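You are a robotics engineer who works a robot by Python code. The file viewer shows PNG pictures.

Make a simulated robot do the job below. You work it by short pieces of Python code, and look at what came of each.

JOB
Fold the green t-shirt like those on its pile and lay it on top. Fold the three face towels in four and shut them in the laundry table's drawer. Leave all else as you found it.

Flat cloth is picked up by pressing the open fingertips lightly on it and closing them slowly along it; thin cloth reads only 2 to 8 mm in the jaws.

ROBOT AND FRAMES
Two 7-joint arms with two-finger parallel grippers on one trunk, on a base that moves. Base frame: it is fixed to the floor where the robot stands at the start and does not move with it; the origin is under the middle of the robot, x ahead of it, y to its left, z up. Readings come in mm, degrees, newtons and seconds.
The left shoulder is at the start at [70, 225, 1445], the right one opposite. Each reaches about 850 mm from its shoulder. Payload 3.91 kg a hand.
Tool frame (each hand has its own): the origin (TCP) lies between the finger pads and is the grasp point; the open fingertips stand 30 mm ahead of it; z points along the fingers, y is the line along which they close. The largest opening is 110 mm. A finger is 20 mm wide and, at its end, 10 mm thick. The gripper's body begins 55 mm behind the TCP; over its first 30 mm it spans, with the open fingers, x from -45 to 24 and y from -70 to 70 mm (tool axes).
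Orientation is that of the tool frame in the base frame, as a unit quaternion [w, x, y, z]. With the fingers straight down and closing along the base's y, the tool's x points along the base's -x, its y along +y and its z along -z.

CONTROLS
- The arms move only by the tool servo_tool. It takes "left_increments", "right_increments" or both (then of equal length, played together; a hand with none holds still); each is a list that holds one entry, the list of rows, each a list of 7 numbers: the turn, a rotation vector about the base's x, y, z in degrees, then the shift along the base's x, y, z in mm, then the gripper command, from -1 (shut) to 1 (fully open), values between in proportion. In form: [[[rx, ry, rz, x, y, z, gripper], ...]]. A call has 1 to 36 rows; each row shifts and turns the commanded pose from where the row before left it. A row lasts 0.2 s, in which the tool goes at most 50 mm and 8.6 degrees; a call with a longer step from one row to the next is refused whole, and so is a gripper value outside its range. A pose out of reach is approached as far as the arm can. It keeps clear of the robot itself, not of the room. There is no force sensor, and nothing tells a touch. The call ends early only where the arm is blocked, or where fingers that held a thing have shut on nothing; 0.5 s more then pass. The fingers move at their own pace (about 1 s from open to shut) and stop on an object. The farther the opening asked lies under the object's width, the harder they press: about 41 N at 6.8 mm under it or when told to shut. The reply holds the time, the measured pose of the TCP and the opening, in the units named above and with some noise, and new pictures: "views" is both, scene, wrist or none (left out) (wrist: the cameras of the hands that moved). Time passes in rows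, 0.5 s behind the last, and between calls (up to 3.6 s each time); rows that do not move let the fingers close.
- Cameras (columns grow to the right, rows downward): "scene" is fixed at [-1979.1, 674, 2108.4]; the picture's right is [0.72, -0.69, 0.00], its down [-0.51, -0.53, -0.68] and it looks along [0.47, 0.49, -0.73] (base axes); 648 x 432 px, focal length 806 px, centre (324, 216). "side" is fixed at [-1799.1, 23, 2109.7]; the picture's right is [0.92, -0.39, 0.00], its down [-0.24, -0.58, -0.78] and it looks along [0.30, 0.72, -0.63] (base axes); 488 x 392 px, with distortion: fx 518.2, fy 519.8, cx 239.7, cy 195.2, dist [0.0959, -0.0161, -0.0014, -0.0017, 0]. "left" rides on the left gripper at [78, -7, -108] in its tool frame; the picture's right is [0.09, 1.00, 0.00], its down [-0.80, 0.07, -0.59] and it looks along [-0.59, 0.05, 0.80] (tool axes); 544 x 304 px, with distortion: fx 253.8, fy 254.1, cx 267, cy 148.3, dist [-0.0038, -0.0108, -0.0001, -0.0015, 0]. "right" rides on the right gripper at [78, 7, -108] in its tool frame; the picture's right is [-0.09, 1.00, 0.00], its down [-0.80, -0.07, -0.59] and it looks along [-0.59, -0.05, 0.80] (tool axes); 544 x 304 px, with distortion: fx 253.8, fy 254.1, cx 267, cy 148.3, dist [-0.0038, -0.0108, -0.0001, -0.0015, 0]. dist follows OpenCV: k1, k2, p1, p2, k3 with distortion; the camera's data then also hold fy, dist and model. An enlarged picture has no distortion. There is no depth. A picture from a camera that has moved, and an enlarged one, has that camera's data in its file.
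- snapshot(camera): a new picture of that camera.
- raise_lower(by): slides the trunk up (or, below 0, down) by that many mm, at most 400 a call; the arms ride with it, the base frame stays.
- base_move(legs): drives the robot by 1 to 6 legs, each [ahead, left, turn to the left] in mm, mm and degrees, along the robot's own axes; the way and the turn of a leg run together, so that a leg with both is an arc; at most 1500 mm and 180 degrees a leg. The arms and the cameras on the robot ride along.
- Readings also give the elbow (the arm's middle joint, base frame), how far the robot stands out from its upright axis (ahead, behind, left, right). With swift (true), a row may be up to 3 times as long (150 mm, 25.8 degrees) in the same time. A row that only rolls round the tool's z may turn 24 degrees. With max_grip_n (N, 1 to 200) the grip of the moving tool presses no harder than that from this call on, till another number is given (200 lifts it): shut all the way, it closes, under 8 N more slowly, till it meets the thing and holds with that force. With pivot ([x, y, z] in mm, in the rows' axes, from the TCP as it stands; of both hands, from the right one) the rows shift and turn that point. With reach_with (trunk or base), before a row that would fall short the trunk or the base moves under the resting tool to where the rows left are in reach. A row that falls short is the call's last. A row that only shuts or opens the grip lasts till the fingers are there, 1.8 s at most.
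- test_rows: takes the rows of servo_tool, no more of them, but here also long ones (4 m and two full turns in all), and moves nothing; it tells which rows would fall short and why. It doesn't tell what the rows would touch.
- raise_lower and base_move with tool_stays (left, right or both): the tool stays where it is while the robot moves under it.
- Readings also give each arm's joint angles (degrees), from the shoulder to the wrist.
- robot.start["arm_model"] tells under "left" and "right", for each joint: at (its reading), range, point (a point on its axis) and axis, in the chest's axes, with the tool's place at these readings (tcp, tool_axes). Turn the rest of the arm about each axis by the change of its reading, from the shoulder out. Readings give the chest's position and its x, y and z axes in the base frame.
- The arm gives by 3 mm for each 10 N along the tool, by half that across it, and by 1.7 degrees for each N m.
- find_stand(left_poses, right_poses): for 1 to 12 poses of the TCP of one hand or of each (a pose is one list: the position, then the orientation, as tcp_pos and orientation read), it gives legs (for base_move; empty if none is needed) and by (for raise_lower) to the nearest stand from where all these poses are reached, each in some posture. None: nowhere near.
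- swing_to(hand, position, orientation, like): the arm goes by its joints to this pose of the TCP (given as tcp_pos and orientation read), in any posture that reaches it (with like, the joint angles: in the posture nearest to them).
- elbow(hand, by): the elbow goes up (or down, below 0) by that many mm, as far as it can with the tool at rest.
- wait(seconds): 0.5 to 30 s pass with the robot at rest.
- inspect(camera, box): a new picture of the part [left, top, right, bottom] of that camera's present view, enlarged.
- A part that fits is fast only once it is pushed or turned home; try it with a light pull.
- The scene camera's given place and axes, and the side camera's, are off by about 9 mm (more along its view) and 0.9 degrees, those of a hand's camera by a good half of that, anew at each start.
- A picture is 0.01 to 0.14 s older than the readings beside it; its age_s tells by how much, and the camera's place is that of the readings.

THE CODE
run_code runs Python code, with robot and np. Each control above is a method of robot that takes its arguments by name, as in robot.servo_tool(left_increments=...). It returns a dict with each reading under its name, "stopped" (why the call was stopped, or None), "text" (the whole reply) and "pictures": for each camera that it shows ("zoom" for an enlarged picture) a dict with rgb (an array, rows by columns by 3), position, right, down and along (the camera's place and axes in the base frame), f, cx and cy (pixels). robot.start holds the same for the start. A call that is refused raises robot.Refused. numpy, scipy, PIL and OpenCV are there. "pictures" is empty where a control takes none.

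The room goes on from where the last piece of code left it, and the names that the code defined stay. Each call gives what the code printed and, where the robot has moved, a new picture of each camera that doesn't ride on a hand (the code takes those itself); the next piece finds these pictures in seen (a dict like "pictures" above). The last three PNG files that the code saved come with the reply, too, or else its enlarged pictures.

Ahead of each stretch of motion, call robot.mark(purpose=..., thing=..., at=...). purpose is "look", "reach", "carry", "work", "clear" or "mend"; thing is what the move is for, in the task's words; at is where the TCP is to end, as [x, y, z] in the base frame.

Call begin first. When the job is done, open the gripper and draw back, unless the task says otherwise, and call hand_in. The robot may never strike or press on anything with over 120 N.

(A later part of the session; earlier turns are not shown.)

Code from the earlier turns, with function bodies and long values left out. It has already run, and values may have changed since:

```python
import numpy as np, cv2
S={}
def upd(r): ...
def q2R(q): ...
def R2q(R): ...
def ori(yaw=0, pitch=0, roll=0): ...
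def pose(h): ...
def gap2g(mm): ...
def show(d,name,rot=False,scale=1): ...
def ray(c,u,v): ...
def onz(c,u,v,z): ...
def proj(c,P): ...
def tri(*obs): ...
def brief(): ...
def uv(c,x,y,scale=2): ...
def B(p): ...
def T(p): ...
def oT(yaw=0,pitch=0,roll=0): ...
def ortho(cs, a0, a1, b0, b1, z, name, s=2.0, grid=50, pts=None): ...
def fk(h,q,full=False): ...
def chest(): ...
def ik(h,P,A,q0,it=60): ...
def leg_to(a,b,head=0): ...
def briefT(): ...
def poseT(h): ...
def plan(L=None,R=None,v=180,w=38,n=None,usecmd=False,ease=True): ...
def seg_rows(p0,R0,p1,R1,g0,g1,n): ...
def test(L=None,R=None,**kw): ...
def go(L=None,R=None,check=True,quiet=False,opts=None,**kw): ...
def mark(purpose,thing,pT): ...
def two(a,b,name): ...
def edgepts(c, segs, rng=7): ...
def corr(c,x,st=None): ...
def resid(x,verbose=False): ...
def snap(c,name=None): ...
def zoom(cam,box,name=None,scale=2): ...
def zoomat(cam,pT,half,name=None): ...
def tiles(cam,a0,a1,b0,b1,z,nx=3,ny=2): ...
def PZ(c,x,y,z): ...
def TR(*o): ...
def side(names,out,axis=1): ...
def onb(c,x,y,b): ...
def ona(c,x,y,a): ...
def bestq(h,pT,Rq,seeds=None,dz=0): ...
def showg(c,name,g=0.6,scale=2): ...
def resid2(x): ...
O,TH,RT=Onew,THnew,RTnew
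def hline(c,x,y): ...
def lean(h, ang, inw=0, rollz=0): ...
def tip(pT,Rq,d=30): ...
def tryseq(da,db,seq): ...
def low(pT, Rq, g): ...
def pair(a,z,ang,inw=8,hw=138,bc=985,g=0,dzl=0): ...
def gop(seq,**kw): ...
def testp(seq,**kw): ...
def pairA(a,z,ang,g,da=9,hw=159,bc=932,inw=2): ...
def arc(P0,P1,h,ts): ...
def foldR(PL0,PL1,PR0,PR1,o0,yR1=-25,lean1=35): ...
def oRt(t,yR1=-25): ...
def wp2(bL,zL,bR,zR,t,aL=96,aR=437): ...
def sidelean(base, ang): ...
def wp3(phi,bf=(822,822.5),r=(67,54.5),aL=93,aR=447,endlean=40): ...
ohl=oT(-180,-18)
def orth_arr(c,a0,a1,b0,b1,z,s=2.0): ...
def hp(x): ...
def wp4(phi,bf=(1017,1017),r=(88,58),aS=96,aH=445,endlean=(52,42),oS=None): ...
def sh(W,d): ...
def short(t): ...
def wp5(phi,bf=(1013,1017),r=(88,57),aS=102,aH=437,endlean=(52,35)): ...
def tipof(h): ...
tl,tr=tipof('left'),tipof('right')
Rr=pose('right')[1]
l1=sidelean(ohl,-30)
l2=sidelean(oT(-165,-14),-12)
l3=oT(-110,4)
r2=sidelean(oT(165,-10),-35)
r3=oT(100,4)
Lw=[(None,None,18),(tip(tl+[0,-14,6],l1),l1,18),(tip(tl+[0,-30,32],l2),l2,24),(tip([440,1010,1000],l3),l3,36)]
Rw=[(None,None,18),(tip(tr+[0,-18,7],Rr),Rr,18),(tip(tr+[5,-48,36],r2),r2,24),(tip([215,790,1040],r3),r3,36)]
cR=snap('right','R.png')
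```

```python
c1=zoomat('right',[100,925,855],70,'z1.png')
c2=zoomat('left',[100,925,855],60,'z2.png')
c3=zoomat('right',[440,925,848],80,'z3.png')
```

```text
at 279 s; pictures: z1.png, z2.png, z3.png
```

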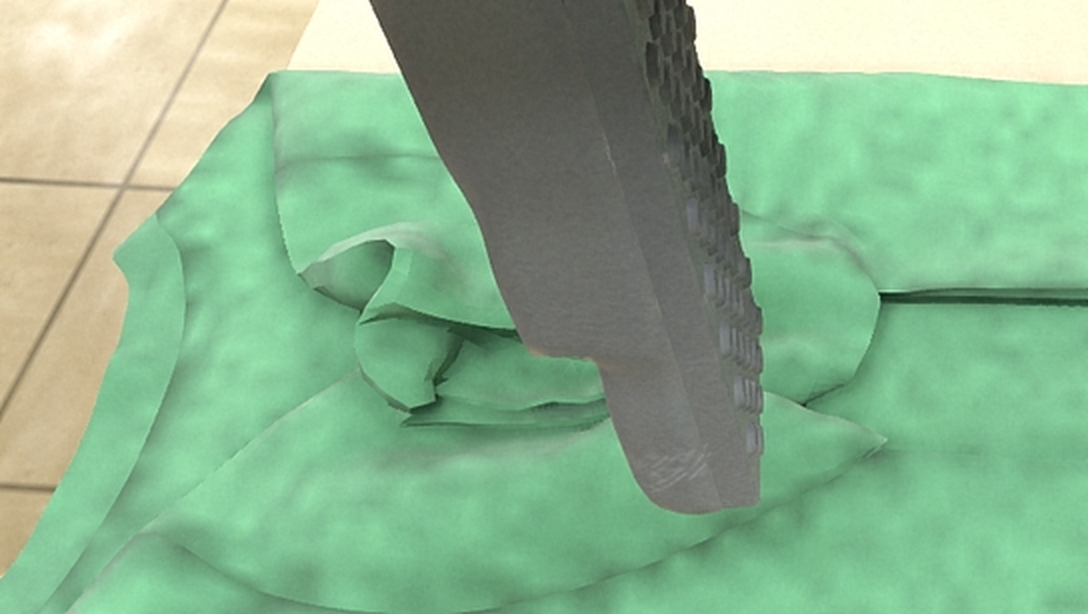

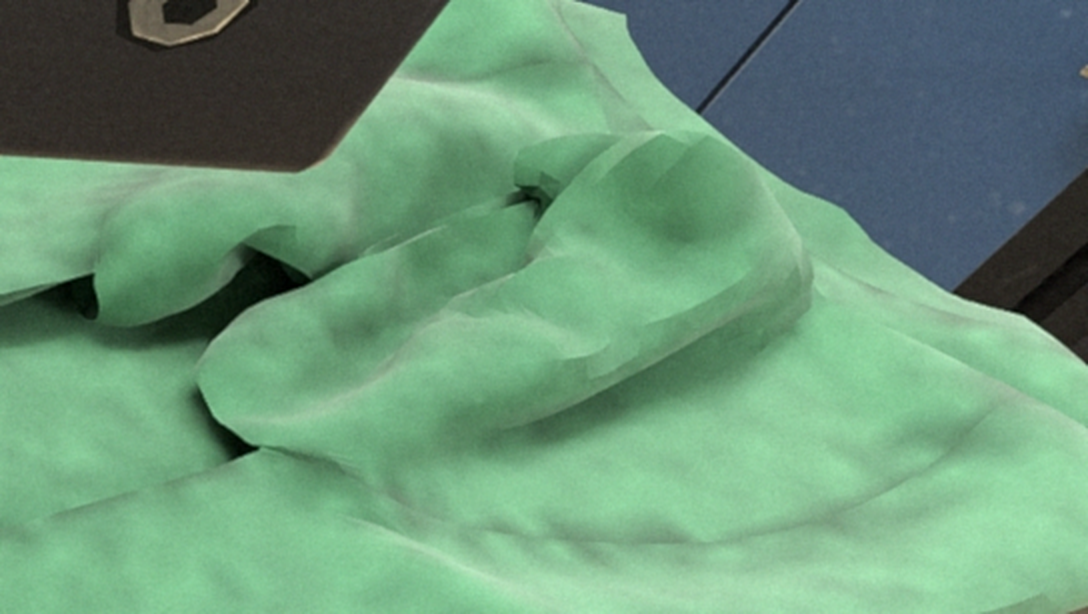

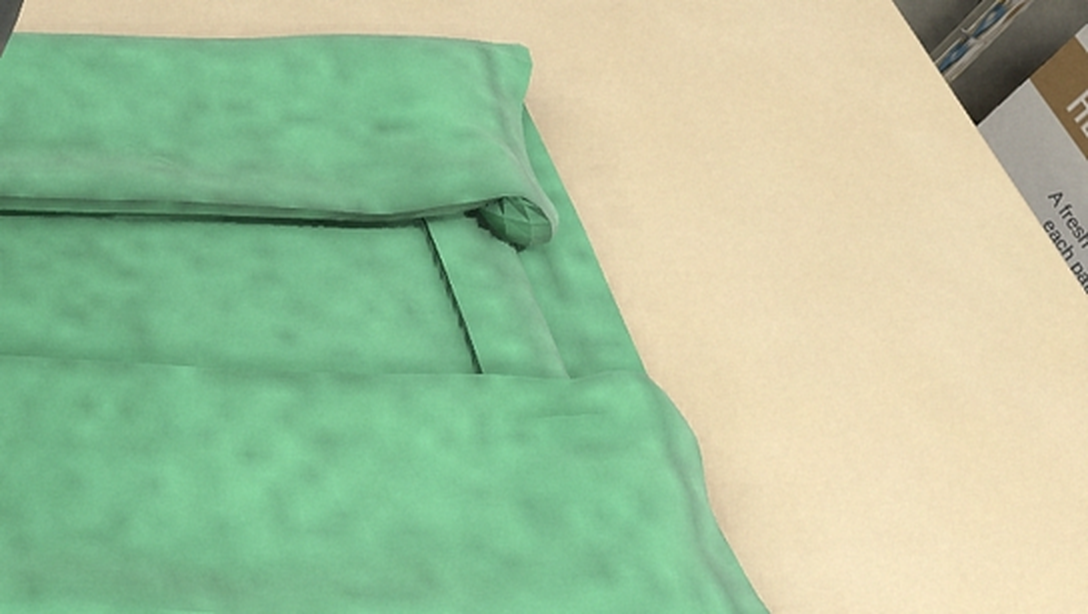

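```python
print(TR((c1,880,295),(c2,262,450)), TR((c1,385,230),(c2,760,170)), TR((c1,300,272),(c2,810,300)))
for px in [(528,48),(525,105),(645,372),(700,460),(712,510)]: print(PZ(c3,*px,845))
def hf(phi,af=235,r=194,endlean=50,inw=12,bc0=926,bc1=907,hw=54,zend=16,short_=8):
    ph=np.radians(phi); ln=endlean*max(0,(phi-30)/150)
    rr=r-short_*max(0,(phi-90)/90)
    a_=af+rr*np.cos(ph); z_=846+10*min(1,phi/90)+(zend-10)*max(0,(phi-90)/90)+r*np.sin(ph)
    bc=bc0+(bc1-bc0)*(1-np.cos(ph))/2
    ol,or_=lean('left',ln,inw),lean('right',ln,inw)
    return (tip([a_-2,bc+hw,z_],ol),ol,0),(tip([a_+2,bc-hw,z_],or_),or_,0)
gl,gr=lean('left',0,12),lean('right',0,12)
Lw=[(tip([445,985,900],gl),gl,42),(tip([446,980,845],gl),gl,42)]
Rw=[(tip([440,865,900],gr),gr,42),(tip([450,872,845],gr),gr,42)]
print(short(test(Lw,Rw)))
seq=[hf(p) for p in range(15,181,15)]
print(short(test(Lw+[s[0] for s in seq],Rw+[s[1] for s in seq])))
```

```text
(array([174.2, 938.1, 850.8]), [0.0, 0.0]) (array([ 70.4, 923.3, 883.9]), [0.1, 0.1]) (array([ 37.2, 933.8, 849.9]), [1.5, 1.5])
[ 467.7 1022.9  845. ]
[459.7 999.1 845. ]
[462.9 908.8 845. ]
[467.6 884.5 845. ]
[465.5 871.3 845. ]
(10, 'every row is in reach')
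(34, [('left', '26, 27, 28, 29, 30, 32, 33, 34', 'joint 4, 5 at its end ', '13.0'), ('right', '26, 27, 28, 29, 30, 31', 'joint 4, 5 at its end ', '21.0')])
at 279 s; pictures: scene, side
```

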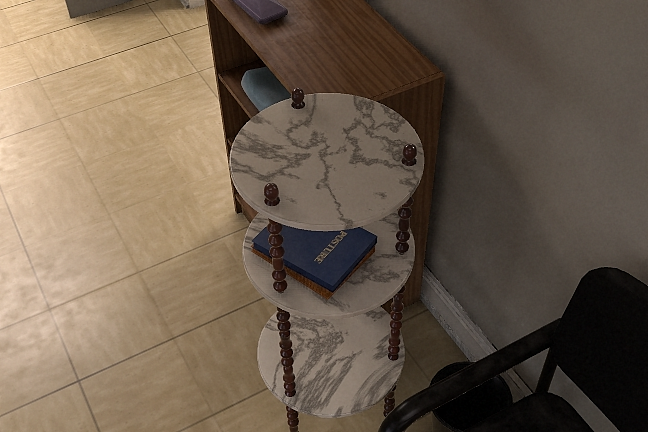

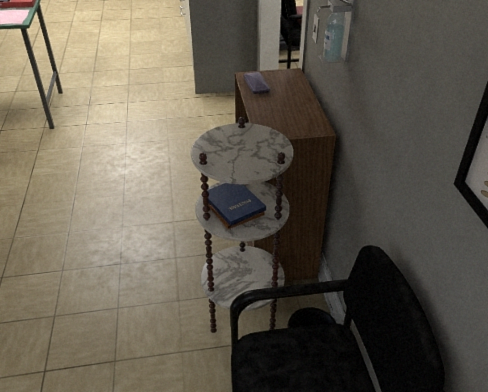

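```python
o1=sidelean(oT(90,0),-8)
R1=[(tip([110,915,935],o1),o1,22),(tip([72,958,900],o1),o1,22)]
R2=[(tip([72,952,880],o1),o1,22),(tip([72,925,872],o1),o1,22),(tip([72,903,864],o1),o1,22),(tip([72,900,859],o1),o1,22),(tip([75,898,900],o1),o1,26)]
print(short(test(None,R1+R2,v=100)))
mark('work','green t-shirt (lay the left sleeve flat)',R2[-2][0])
go(None,R1,v=170)
cR=snap('right','R.png')
```

```text
(24, 'every row is in reach')
left [ 440.5 1013.4 1028.8] z [-0.02 -0.06 -1.  ] y [ 0.94 -0.35  0.  ] gap 35.0 J [50.3, -13.4, 3.0, 59.2, -19.8, -111.5, -83.1] elb [ 103. 1081. 1116.]
right [ 72.  954.9 930.2] z [-0.    0.13 -0.99] y [-1.  0.  0.] gap 21.0 J [92.2, 9.6, -111.6, 120.5, -63.1, -11.1, 107.7] elb [ 163.  669. 1291.]
t 281.1 base [-204.  926.] -0.1 chest z 1286.8 stopped None
at 281 s; pictures: scene, side, R.png
```

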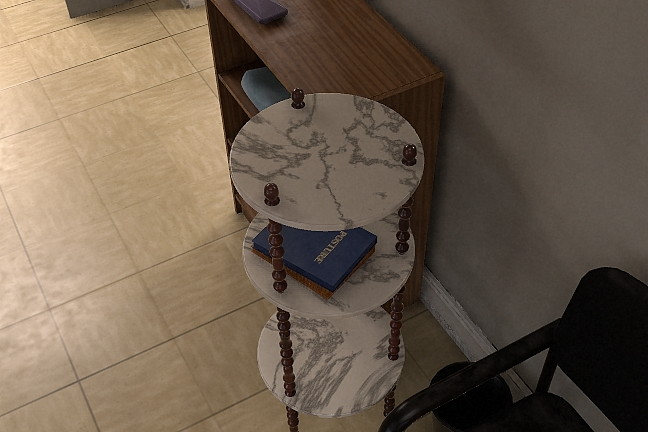

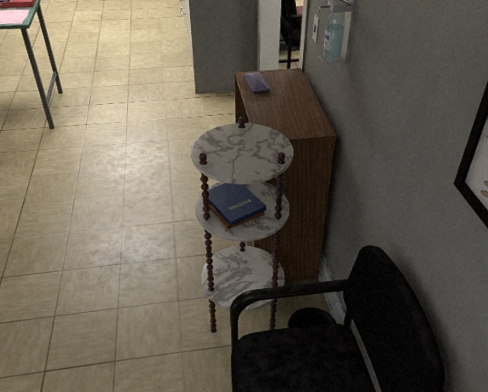

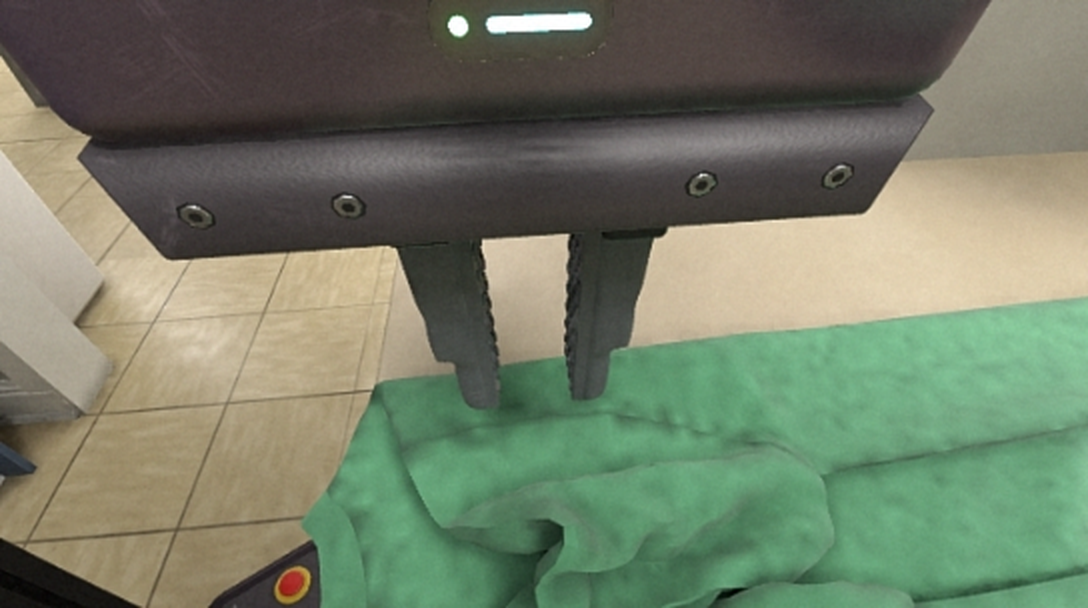

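```python
c4=cR
print(TR((c1,390,243),(c4,563,522)), TR((c1,300,272),(c4,443,527)), TR((c1,880,295),(c4,824,476)),TR((c1,362,318),(c4,545,575)), TR((c1,805,405),(c4,790,583)))
print(TR((c2,450,300),(c4,700,460)),TR((c2,590,355),(c4,640,470)))
c5=zoomat('right',[90,930,865],70,'z1.png')
```

```text
(array([ 76.5, 915.3, 891. ]), [0.6, 0.6]) (array([ 37.4, 933.1, 852.8]), [0.0, 0.0]) (array([174.9, 936.5, 853.8]), [0.6, 0.6]) (array([ 70.1, 905.9, 877.3]), [1.4, 1.4]) (array([157.5, 910.8, 837.9]), [3.8, 3.8])
(array([130.1, 932.9, 870.8]), [7.6, 7.6]) (array([108.1, 941.5, 861.4]), [1.3, 1.3])
at 281 s; pictures: z1.png
```

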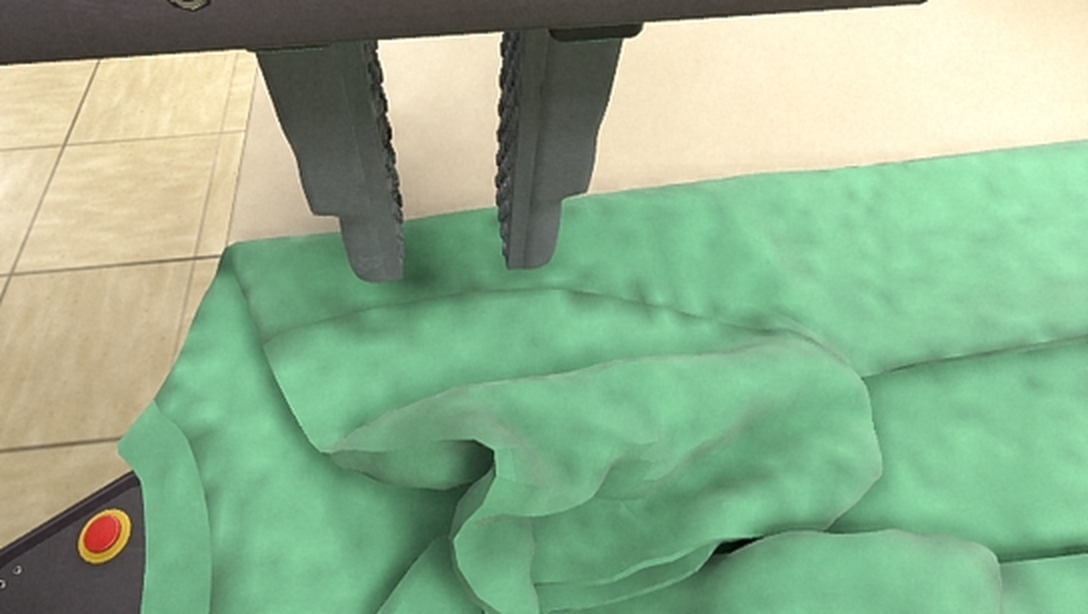

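```python
R2=[(tip([88,957,878],o1),o1,28),(tip([88,932,870],o1),o1,28),(tip([88,908,863],o1),o1,28),(tip([88,904,859],o1),o1,28),(tip([88,903,862],o1),o1,28),(tip([95,895,925],o1),o1,34)]
go(None,R2,v=80)
cR=snap('right','R.png'); c6=zoomat('left',[100,925,855],60,'z2.png')
```

```text
left [ 440.4 1012.9 1029.2] z [-0.02 -0.06 -1.  ] y [ 0.94 -0.35  0.  ] gap 35.0 J [50.4, -13.4, 3.0, 59.2, -19.8, -111.6, -83.1] elb [ 103. 1081. 1116.]
right [ 95.  889.4 955.6] z [ 0.    0.14 -0.99] y [-1. -0. -0.] gap 33.0 J [98.7, 24.6, -113.7, 128.8, -61.5, -8.0, 100.3] elb [ 142.  591. 1321.]
t 284.0 base [-204.  926.] -0.1 chest z 1286.5 stopped None
at 284 s; pictures: scene, side, R.png, z2.png
```

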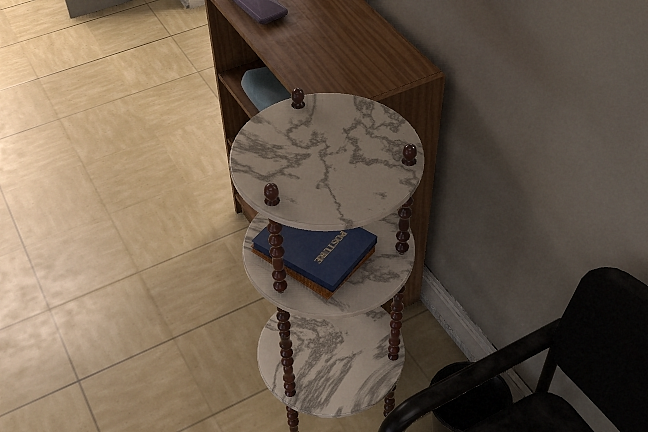

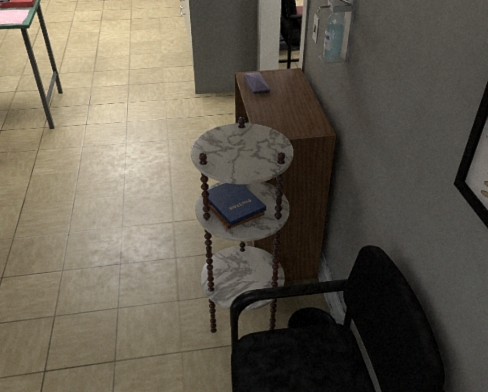

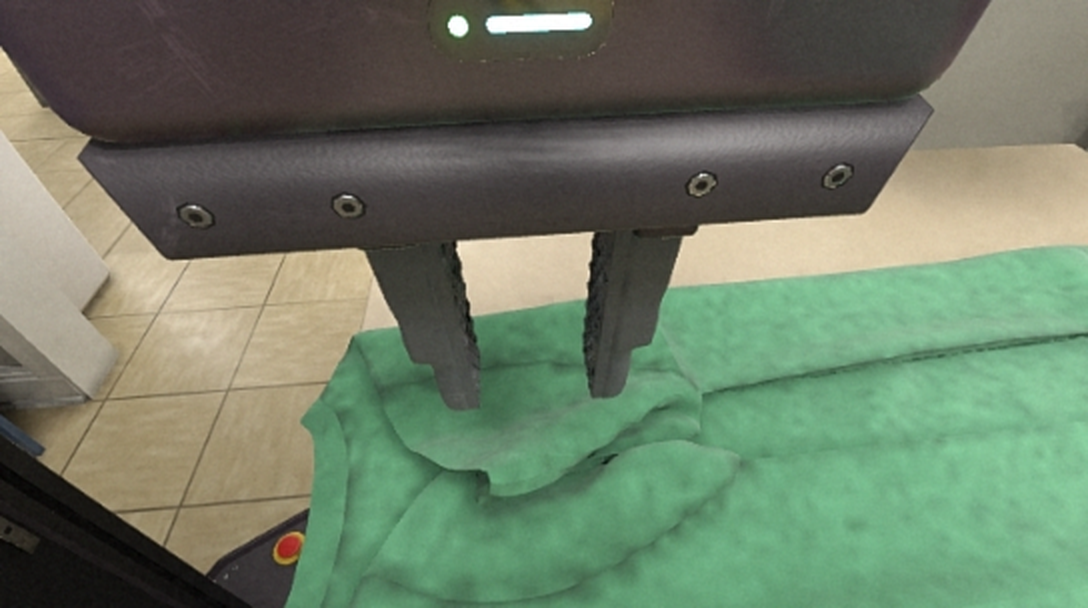

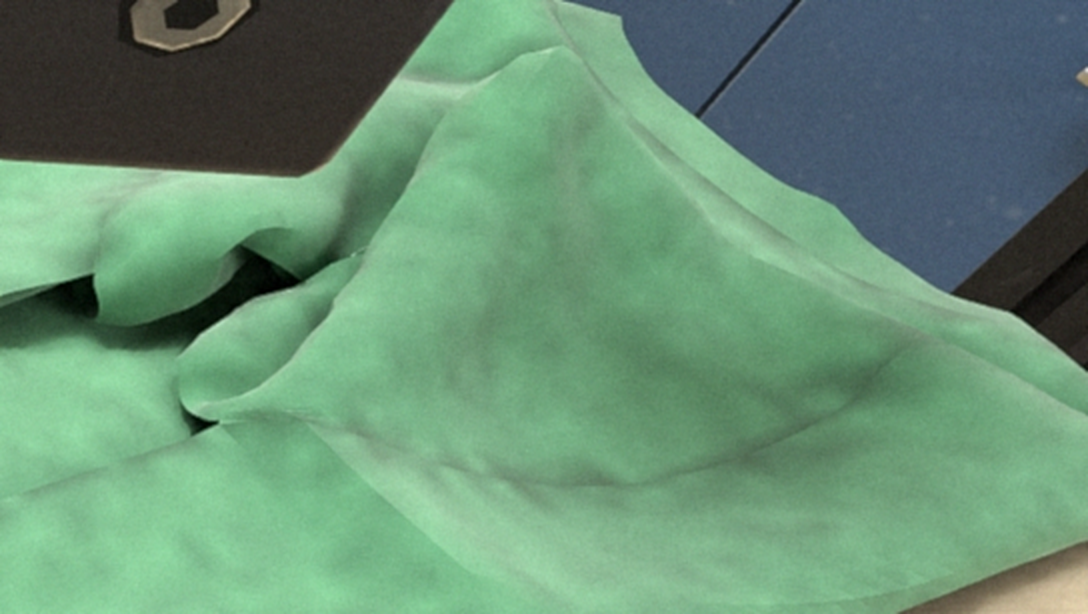

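```python
c7=zoomat('right',[100,915,865],70,'z1.png')
print(TR((c6,560,48),(cR,490,475)),TR((c6,560,48),(cR,492,495)),TR((c6,215,415),(cR,697,395)))
cL=snap('left','L.png')
ortho([cR],-40,360,780,1060,850,'oa.png',s=2.2,grid=50); ortho([cL],-40,360,780,1060,846,'ob.png',s=2.2,grid=50); side(['oa.png','ob.png'],'o1.png')
show(c7['rgb'],'z1.png',True,1)
```

```text
(array([ 77.9, 882.7, 883.3]), [0.1, 0.1]) (array([ 76.5, 879. , 880.2]), [2.6, 2.6]) (array([175.8, 929.4, 850.7]), [1.5, 1.5])
at 284 s; pictures: ob.png, o1.png, z1.png
```

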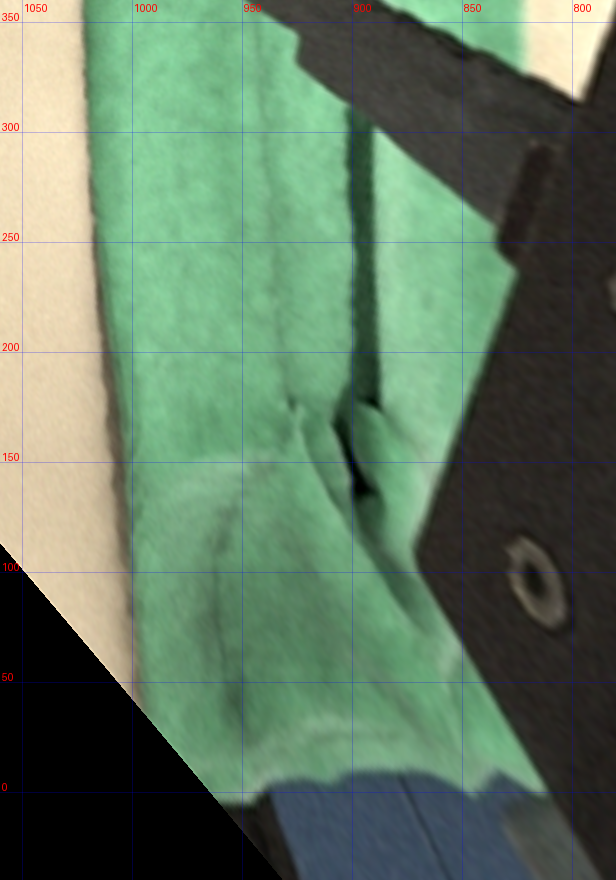

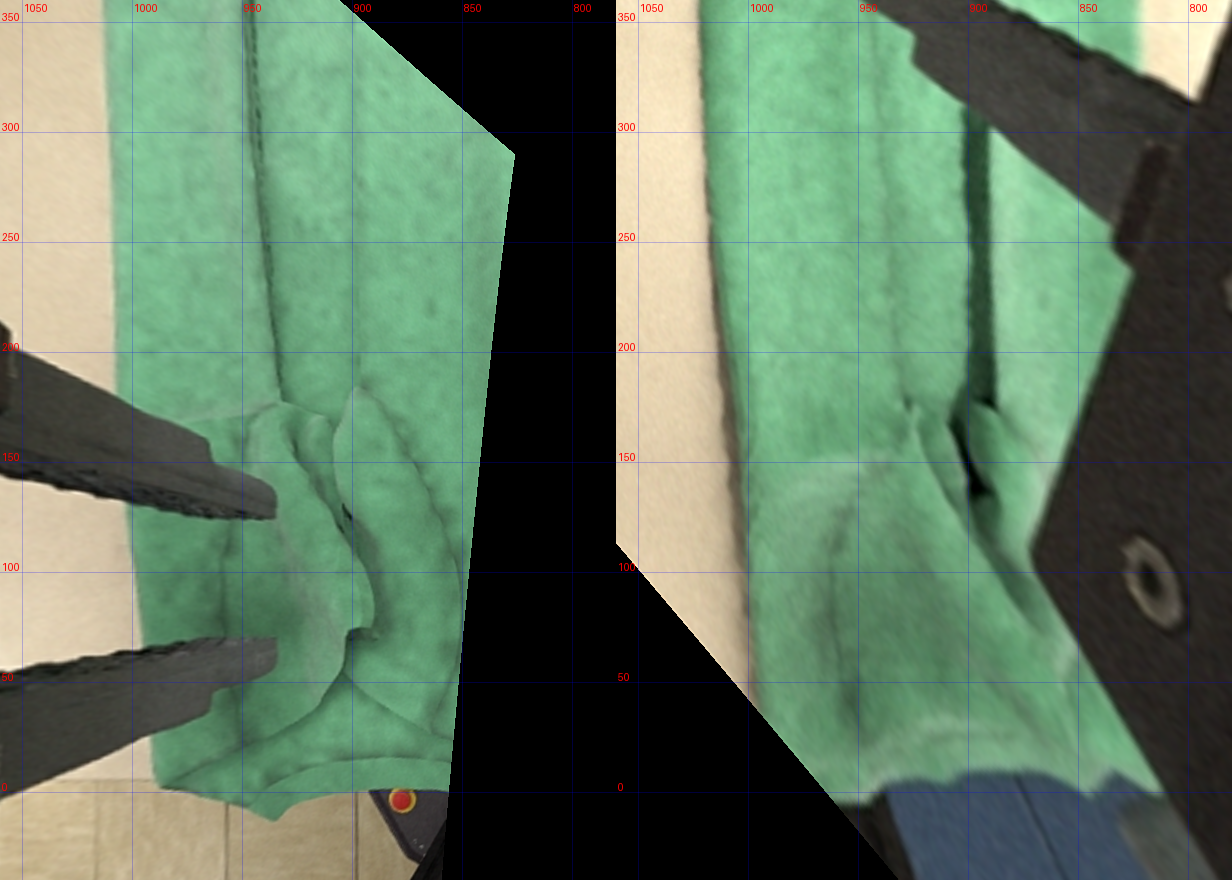

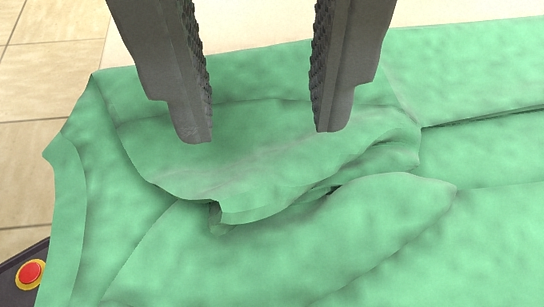

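```python
Lw=[(tip([445,985,905],gl),gl,42),(tip([446,980,845],gl),gl,42)]
Rw=[(tip([440,868,905],gr),gr,42),(tip([450,872,845],gr),gr,42)]
kw=dict(bc1=903)
for back in [130,170,210]:
    s1=[hf(p,**kw) for p in range(15,91,15)]; s2=[hf(p,**kw) for p in range(90,181,15)]
    d=(-back,-20,0)
    print(back,short(test(Lw+[s[0] for s in s1]+sh([s[0] for s in s2],d),Rw+[s[1] for s in s1]+sh([s[1] for s in s2],d),v=220)))
```

```text
130 (37, 'every row is in reach')
170 (38, 'every row is in reach')
210 (39, 'every row is in reach')
at 284 s; pictures: scene, side
```

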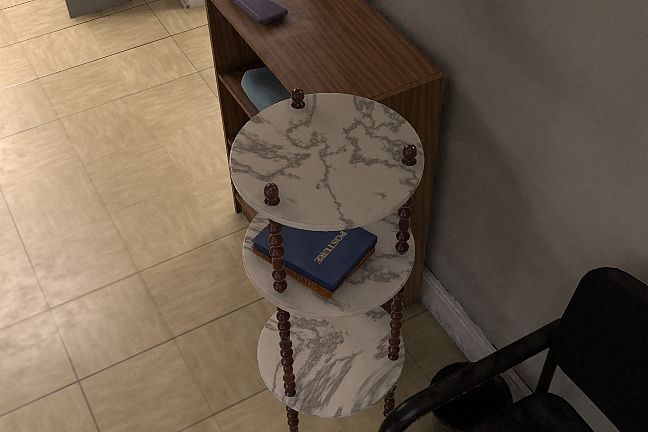

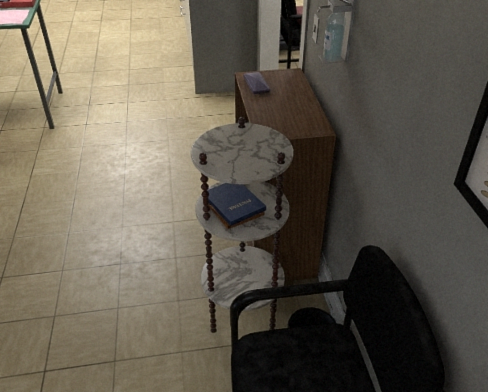

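```python
mark('reach','green t-shirt (hem)',tip([450,872,845],gr))
Lw=[(tip([442,1000,950],gl),gl,42),(tip([445,981,868],gl),gl,42)]
Rw=[(tip([380,865,925],gr),gr,42),(tip([449,872,868],gr),gr,42)]
go(Lw,Rw,v=200)
cR=snap('right','R.png'); cL=snap('left','L.png')
ortho([cR],390,510,820,1040,847,'oa.png',s=3.5,grid=25); ortho([cL],390,510,820,1040,847,'ob.png',s=3.5,grid=25); side(['oa.png','ob.png'],'o1.png',0)
show(cR['rgb'],'R.png',True,2); show(cL['rgb'],'L.png',True,2)
```

```text
left [446.4 985.8 897.4] z [ 0.   -0.2  -0.98] y [ 1.    0.01 -0.  ] gap 41.0 J [45.0, -13.0, 3.5, 46.4, -10.9, -90.0, -72.0] elb [  86. 1084. 1093.]
right [449.7 865.1 896.1] z [-0.    0.21 -0.98] y [-1.  0.  0.] gap 43.0 J [85.4, -4.9, -134.1, 28.4, -49.9, 42.4, 51.4] elb [ 160.  740. 1248.]
t 287.4 base [-204.  926.] -0.1 chest z 1285.9 stopped None
at 287 s; pictures: scene, side, o1.png, R.png, L.png
```

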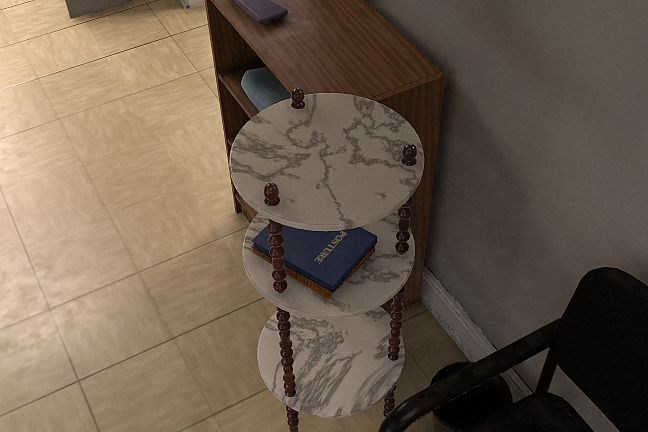

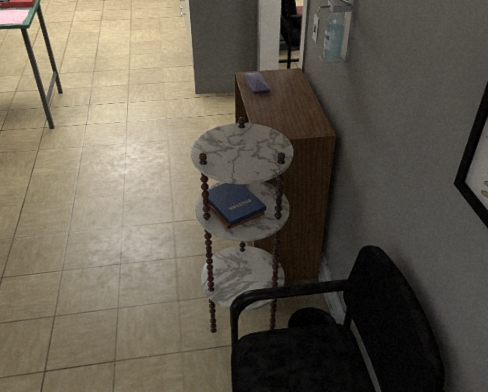

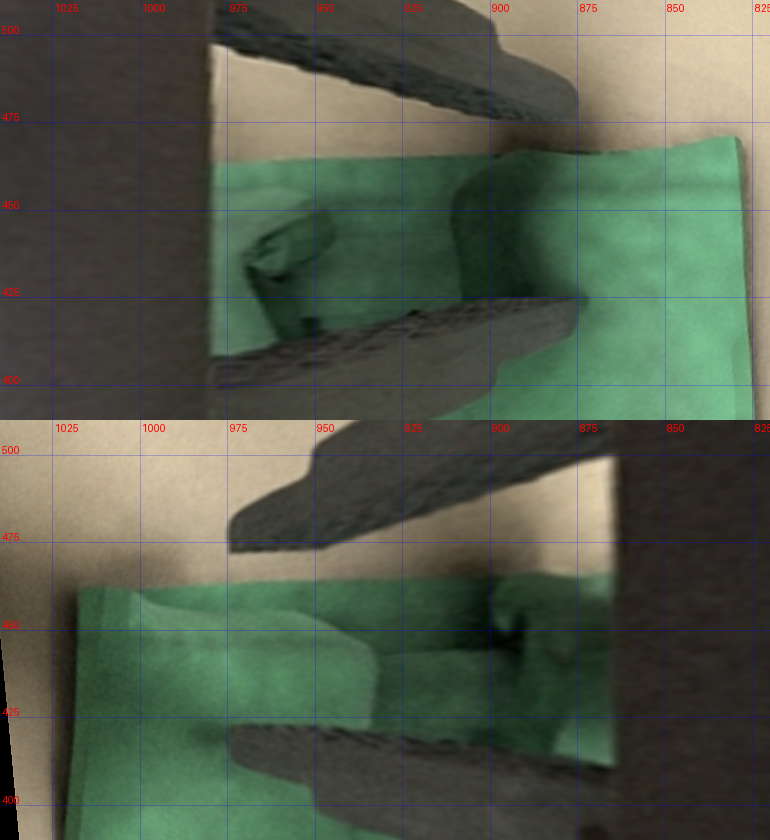

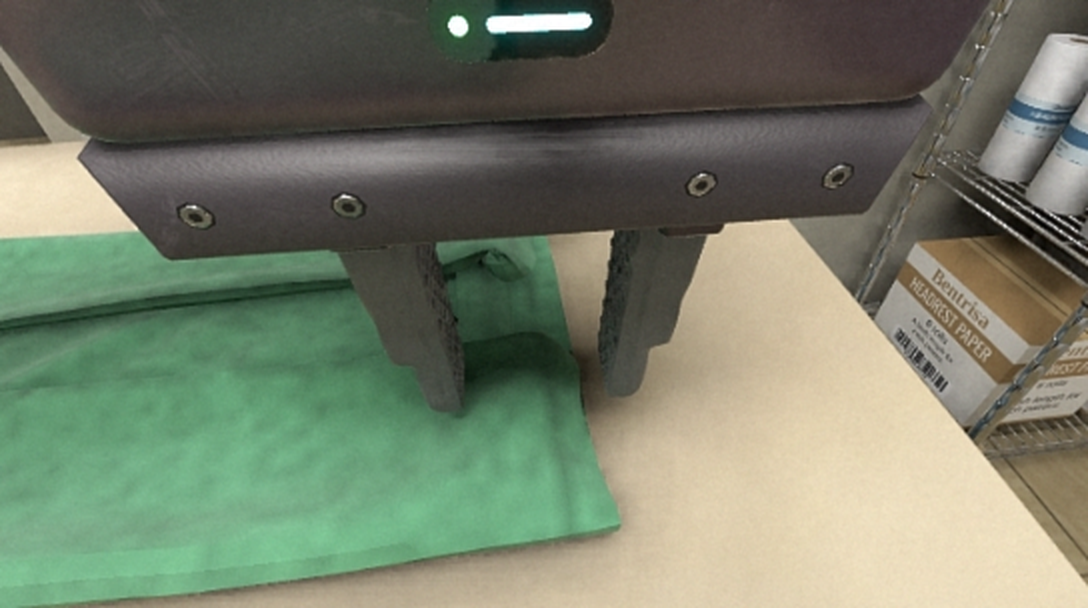

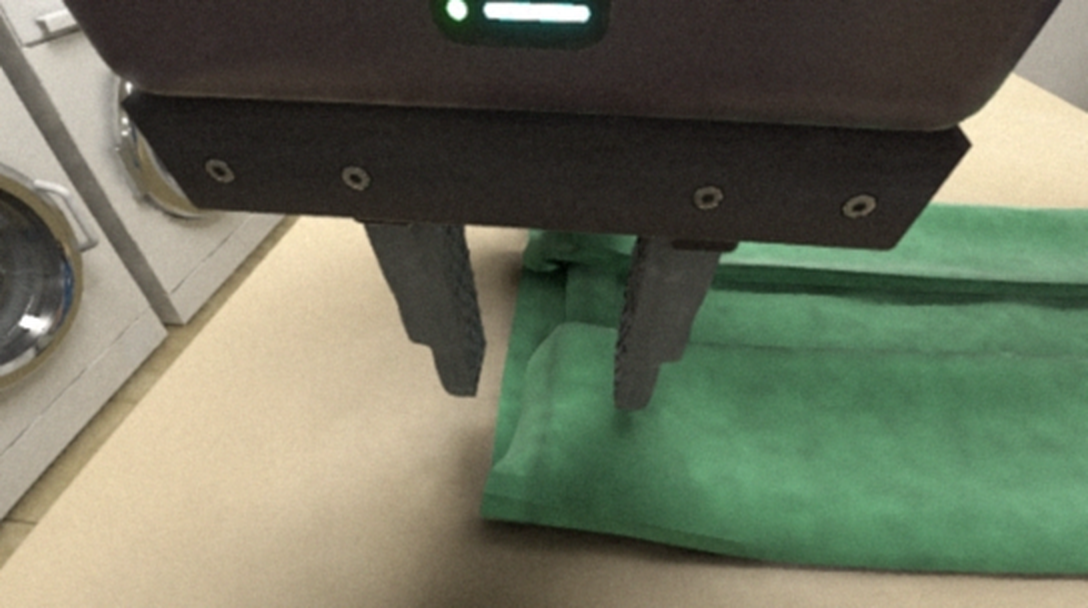

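```python
go([(tip([446,982,853],gl),gl,42),(tip([446,982,845],gl),gl,42)],[(tip([449,870,853],gr),gr,42),(tip([449,870,845],gr),gr,42)],v=50,quiet=True)
Lw=[];Rw=[]
for k in range(1,8):
    f=k/7
    Lw.append((tip([446-19*f,982,845],gl),gl,42*(1-f))); Rw.append((tip([449-19*f,870,845],gr),gr,42*(1-f)))
Lw.append(Lw[-1]); Rw.append(Rw[-1])
go(Lw,Rw,n=[1]*8,usecmd=True,ease=False)
cR=snap('right','R.png'); cL=snap('left','L.png')
```

```text
left [427.4 988.3 877. ] z [ 0.01 -0.21 -0.98] y [ 1.   -0.    0.01] gap 5.5 J [39.5, -12.9, 2.8, 51.7, -12.5, -89.5, -71.8] elb [  67. 1084. 1073.]
right [429.7 863.8 876.4] z [ 0.    0.21 -0.98] y [-1. -0. -0.] gap 6.5 J [85.3, 0.6, -127.8, 38.0, -49.9, 33.3, 51.1] elb [ 163.  713. 1249.]
t 290.2 base [-204.  926.] -0.1 chest z 1285.9 stopped None
at 290 s; pictures: scene, side, R.png, L.png
```

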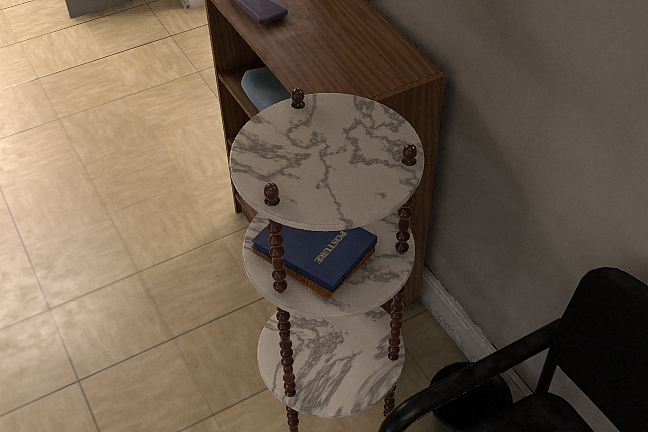

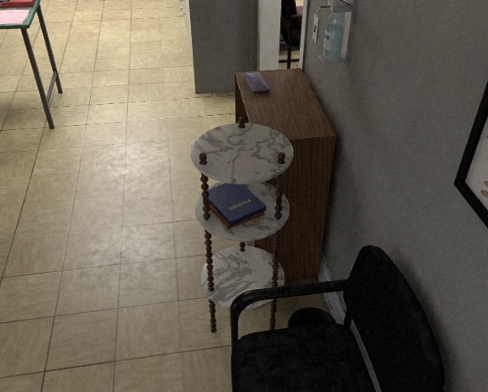

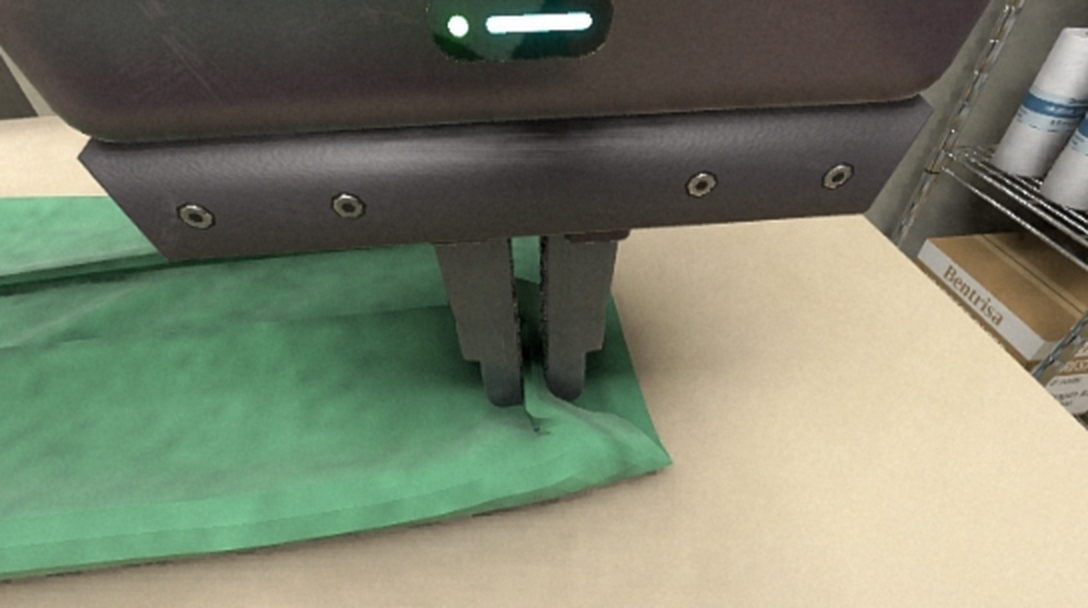

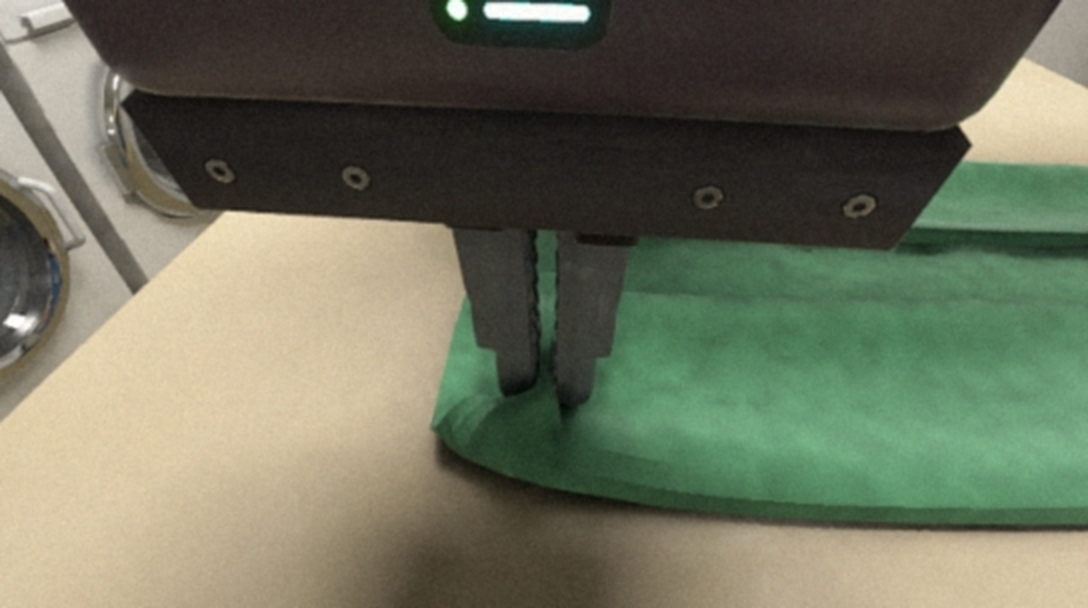

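```python
c1=zoomat('right',[440,868,848],45,'z1.png'); c2=zoomat('left',[440,985,848],45,'z2.png')
print(tipof('left'),tipof('right'))
```

```text
[427.62708374 982.10093836 847.64610884] [429.82436359 870.12903007 847.07156613]
at 290 s; pictures: z1.png, z2.png
```

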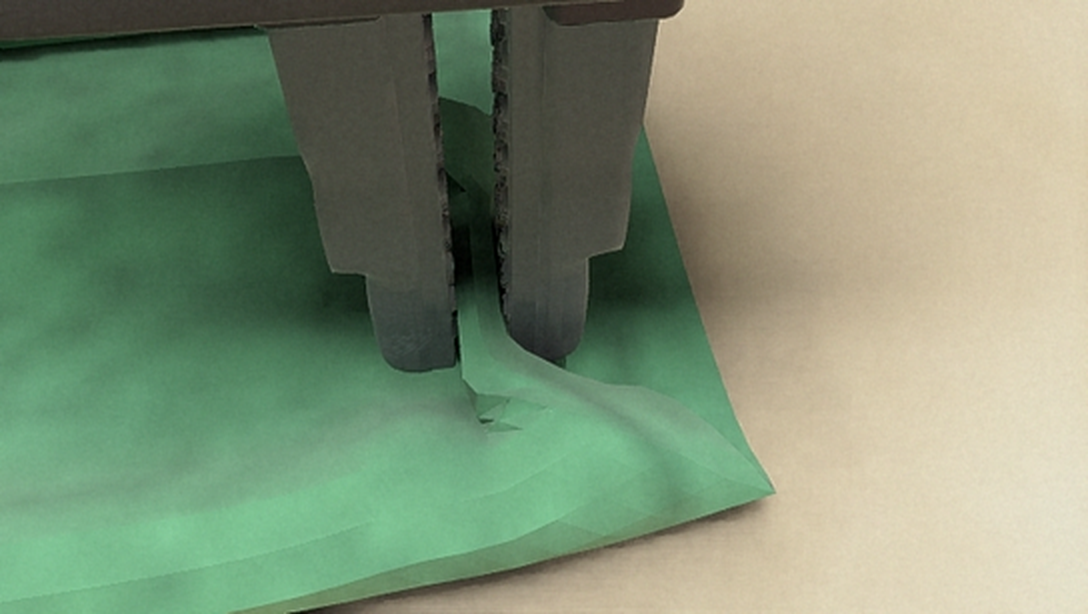

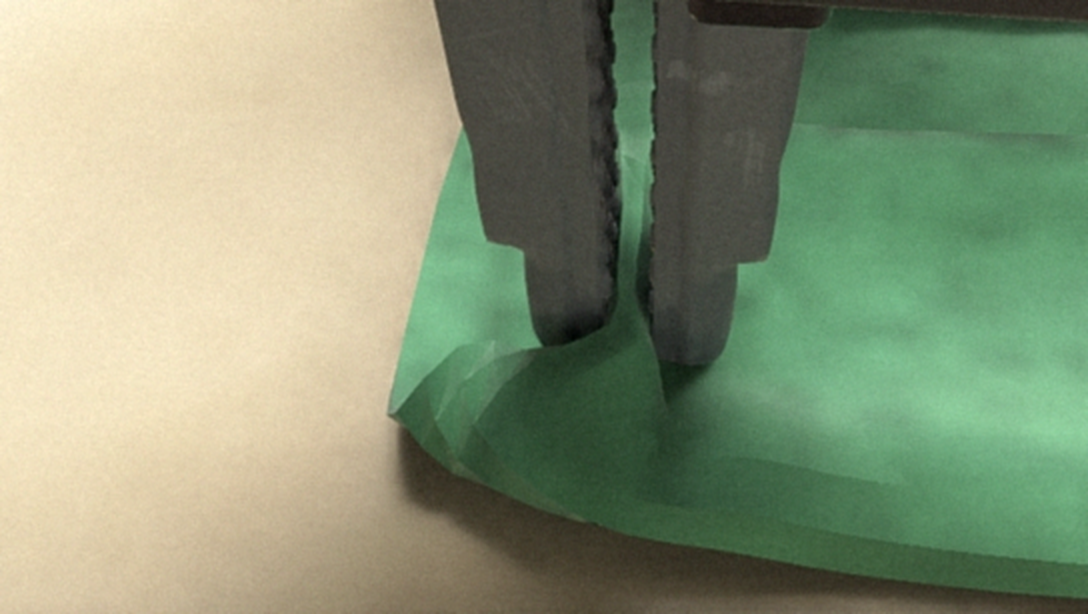

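```python
for ang in [-4,-6,-8,-10]:
  for d in [(0,0,0),(0,0,-60),(30,-20,0)]:
    gl2,gr2=lean('left',ang,10),lean('right',ang,10)
    print(ang,d,short(test(sh([(tip([447,982,852],gl2),gl2,42),(tip([447,982,844],gl2),gl2,42)],d),sh([(tip([450,870,852],gr2),gr2,42),(tip([450,870,844],gr2),gr2,42)],d),v=60)))
```

```text
-4 (0, 0, 0) (3, [('right', '2', 'joint 3 at its end (1 ', '7.0')])
-4 (0, 0, -60) (7, 'every row is in reach')
-4 (30, -20, 0) (3, 'every row is in reach')
-6 (0, 0, 0) (3, [('right', '2', 'joint 3 at its end (1 ', '10.0')])
-6 (0, 0, -60) (7, [('right', '6', 'joint 3 at its end (1 ', '12.0')])
-6 (30, -20, 0) (3, 'every row is in reach')
-8 (0, 0, 0) (4, [('left', '4', 'the arm is stretched', '9.0'), ('right', '2, 3', 'joint 3 at its end (1 ', '5.0')])
-8 (0, 0, -60) (7, [('right', '5, 6', 'joint 3 at its end (1 ', '12.0')])
-8 (30, -20, 0) (3, [('right', '2', 'joint 3 at its end (1 ', '3.0')])
-10 (0, 0, 0) (4, [('left', '3', 'the arm is stretched', '4.0'), ('right', '2, 3', 'joint 3 at its end (1 ', '7.0')])
-10 (0, 0, -60) (7, [('right', '4, 5, 6', 'joint 3 at its end (1 ', '8.0')])
-10 (30, -20, 0) (3, [('right', '2', 'joint 3 at its end (1 ', '7.0')])
at 290 s; pictures: scene, side
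```

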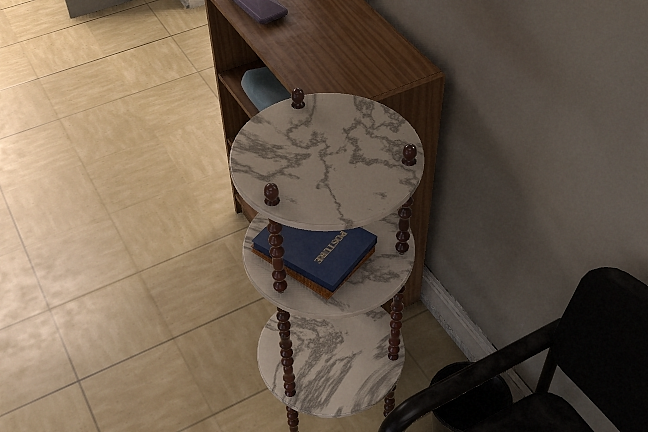

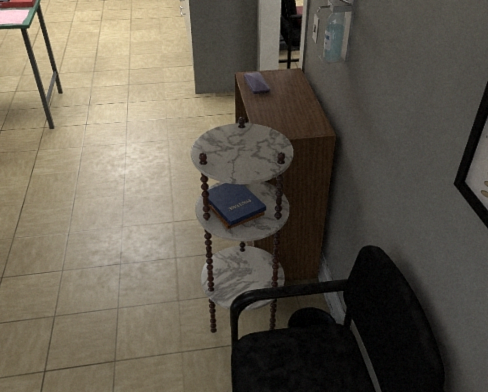

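```python
for ang,inw,dz in [(-5,16,0),(-6,18,0),(-6,18,-40),(-7,20,0),(-7,20,-60)]:
    d=(0,0,dz)
    gl2,gr2=lean('left',ang,inw),lean('right',ang,inw)
    t=test(sh([(tip([447,982,852],gl2),gl2,42),(tip([447,982,844],gl2),gl2,42)],d),sh([(tip([450,870,852],gr2),gr2,42),(tip([450,870,844],gr2),gr2,42)],d),n=[6,2])
    print(ang,inw,dz,t)
print(S['text'][:1500] if 'text' in S else S.keys())
```

```text
-5 16 0 (8, 'right hand would fall short: row 6 (row 6: joint 3 at its end (1 is at the shoulder); short by 4.0 mm and 1.0 degrees; another posture of the arm reaches the last pose; with reach_with the robot looks for a place from which the rows are in reach)')
-6 18 0 (8, 'right hand would fall short: row 6 (row 6: joint 3 at its end (1 is at the shoulder); short by 5.0 mm and 1.0 degrees; another posture of the arm reaches the last pose; with reach_with the robot looks for a place from which the rows are in reach)')
-6 18 -40 (8, 'every row is in reach')
-7 20 0 (8, 'right hand would fall short: row 6 (row 6: joint 3 at its end (1 is at the shoulder); short by 6.0 mm and 2.0 degrees; another posture of the arm reaches the last pose; with reach_with the robot looks for a place from which the rows are in reach)')
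-7 20 -60 (8, 'every row is in reach')
dict_keys(['stopped', 'time', 'left_tcp_pos', 'left_orientation', 'left_finger_gap', 'left_joint angles', 'left_elbow', 'right_tcp_pos', 'right_orientation', 'right_finger_gap', 'right_joint angles', 'right_elbow', 'trunk travel left (down, up)', 'robot x, y, heading', 'stands out', 'chest position', 'chest axes', 'arm_model', "left joints allow a turn about the tool's z of", "right joints allow a turn about the tool's z of", 'right hand out of reach, approached as far as the arm can'])
at 290 s; pictures: scene, side
```

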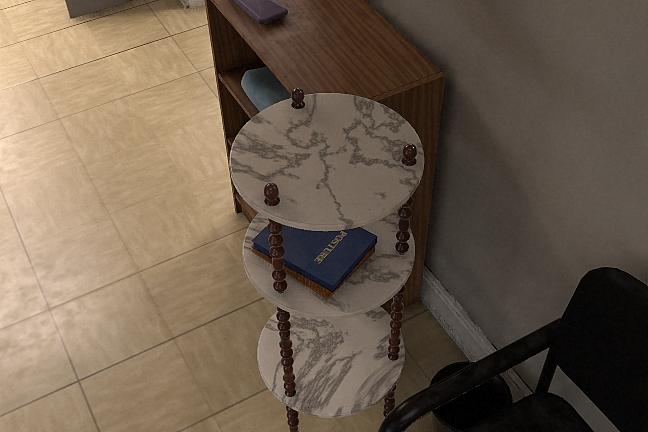

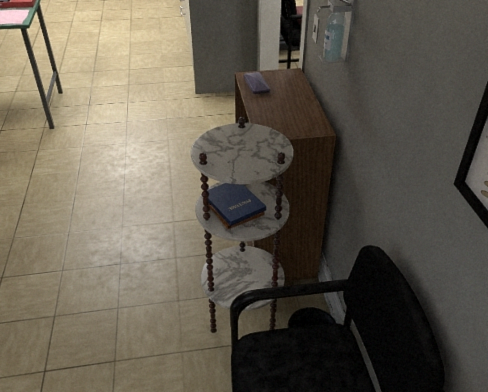

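```python
mark('mend','green t-shirt (regrip the hem with all layers)',tip([450,870,844],gr))
Lw=[];Rw=[]
for k in range(1,5):
    f=k/4
    Lw.append((tip([427+20*f,982,848+5*f],gl),gl,44*f)); Rw.append((tip([430+20*f,870,848+5*f],gr),gr,44*f))
go(Lw,Rw,n=[1]*4,ease=False,quiet=True)
upd(robot.raise_lower(by=-70,tool_stays='both')); briefT()
gl2,gr2=lean('left',-7,15),lean('right',-7,15)
Lw=[(tip([448,983,852],gl2),gl2,44),(tip([448,983,843.5],gl2),gl2,44)]; Rw=[(tip([451,869,852],gr2),gr2,44),(tip([451,869,843.5],gr2),gr2,44)]
print(test(Lw,Rw,n=[4,2]))
cR=snap('right','R.png'); cL=snap('left','L.png')
```

```text
left [444.9 988.2 880.1] z [-0.   -0.21 -0.98] y [ 1.  0. -0.] gap 43.8 J [45.5, -14.4, 5.5, 53.7, -13.9, -98.1, -69.6] elb [  86. 1077. 1028.]
right [449.  864.2 881.3] z [-0.    0.21 -0.98] y [-1. -0.  0.] gap 44.2 J [92.7, -0.5, -128.2, 37.3, -56.0, 39.4, 49.6] elb [ 164.  719. 1219.]
t 293.7 base [-204.  926.] -0.1 chest z 1217.3 stopped None
(6, 'every row is in reach')
at 294 s; pictures: scene, side, R.png, L.png
```

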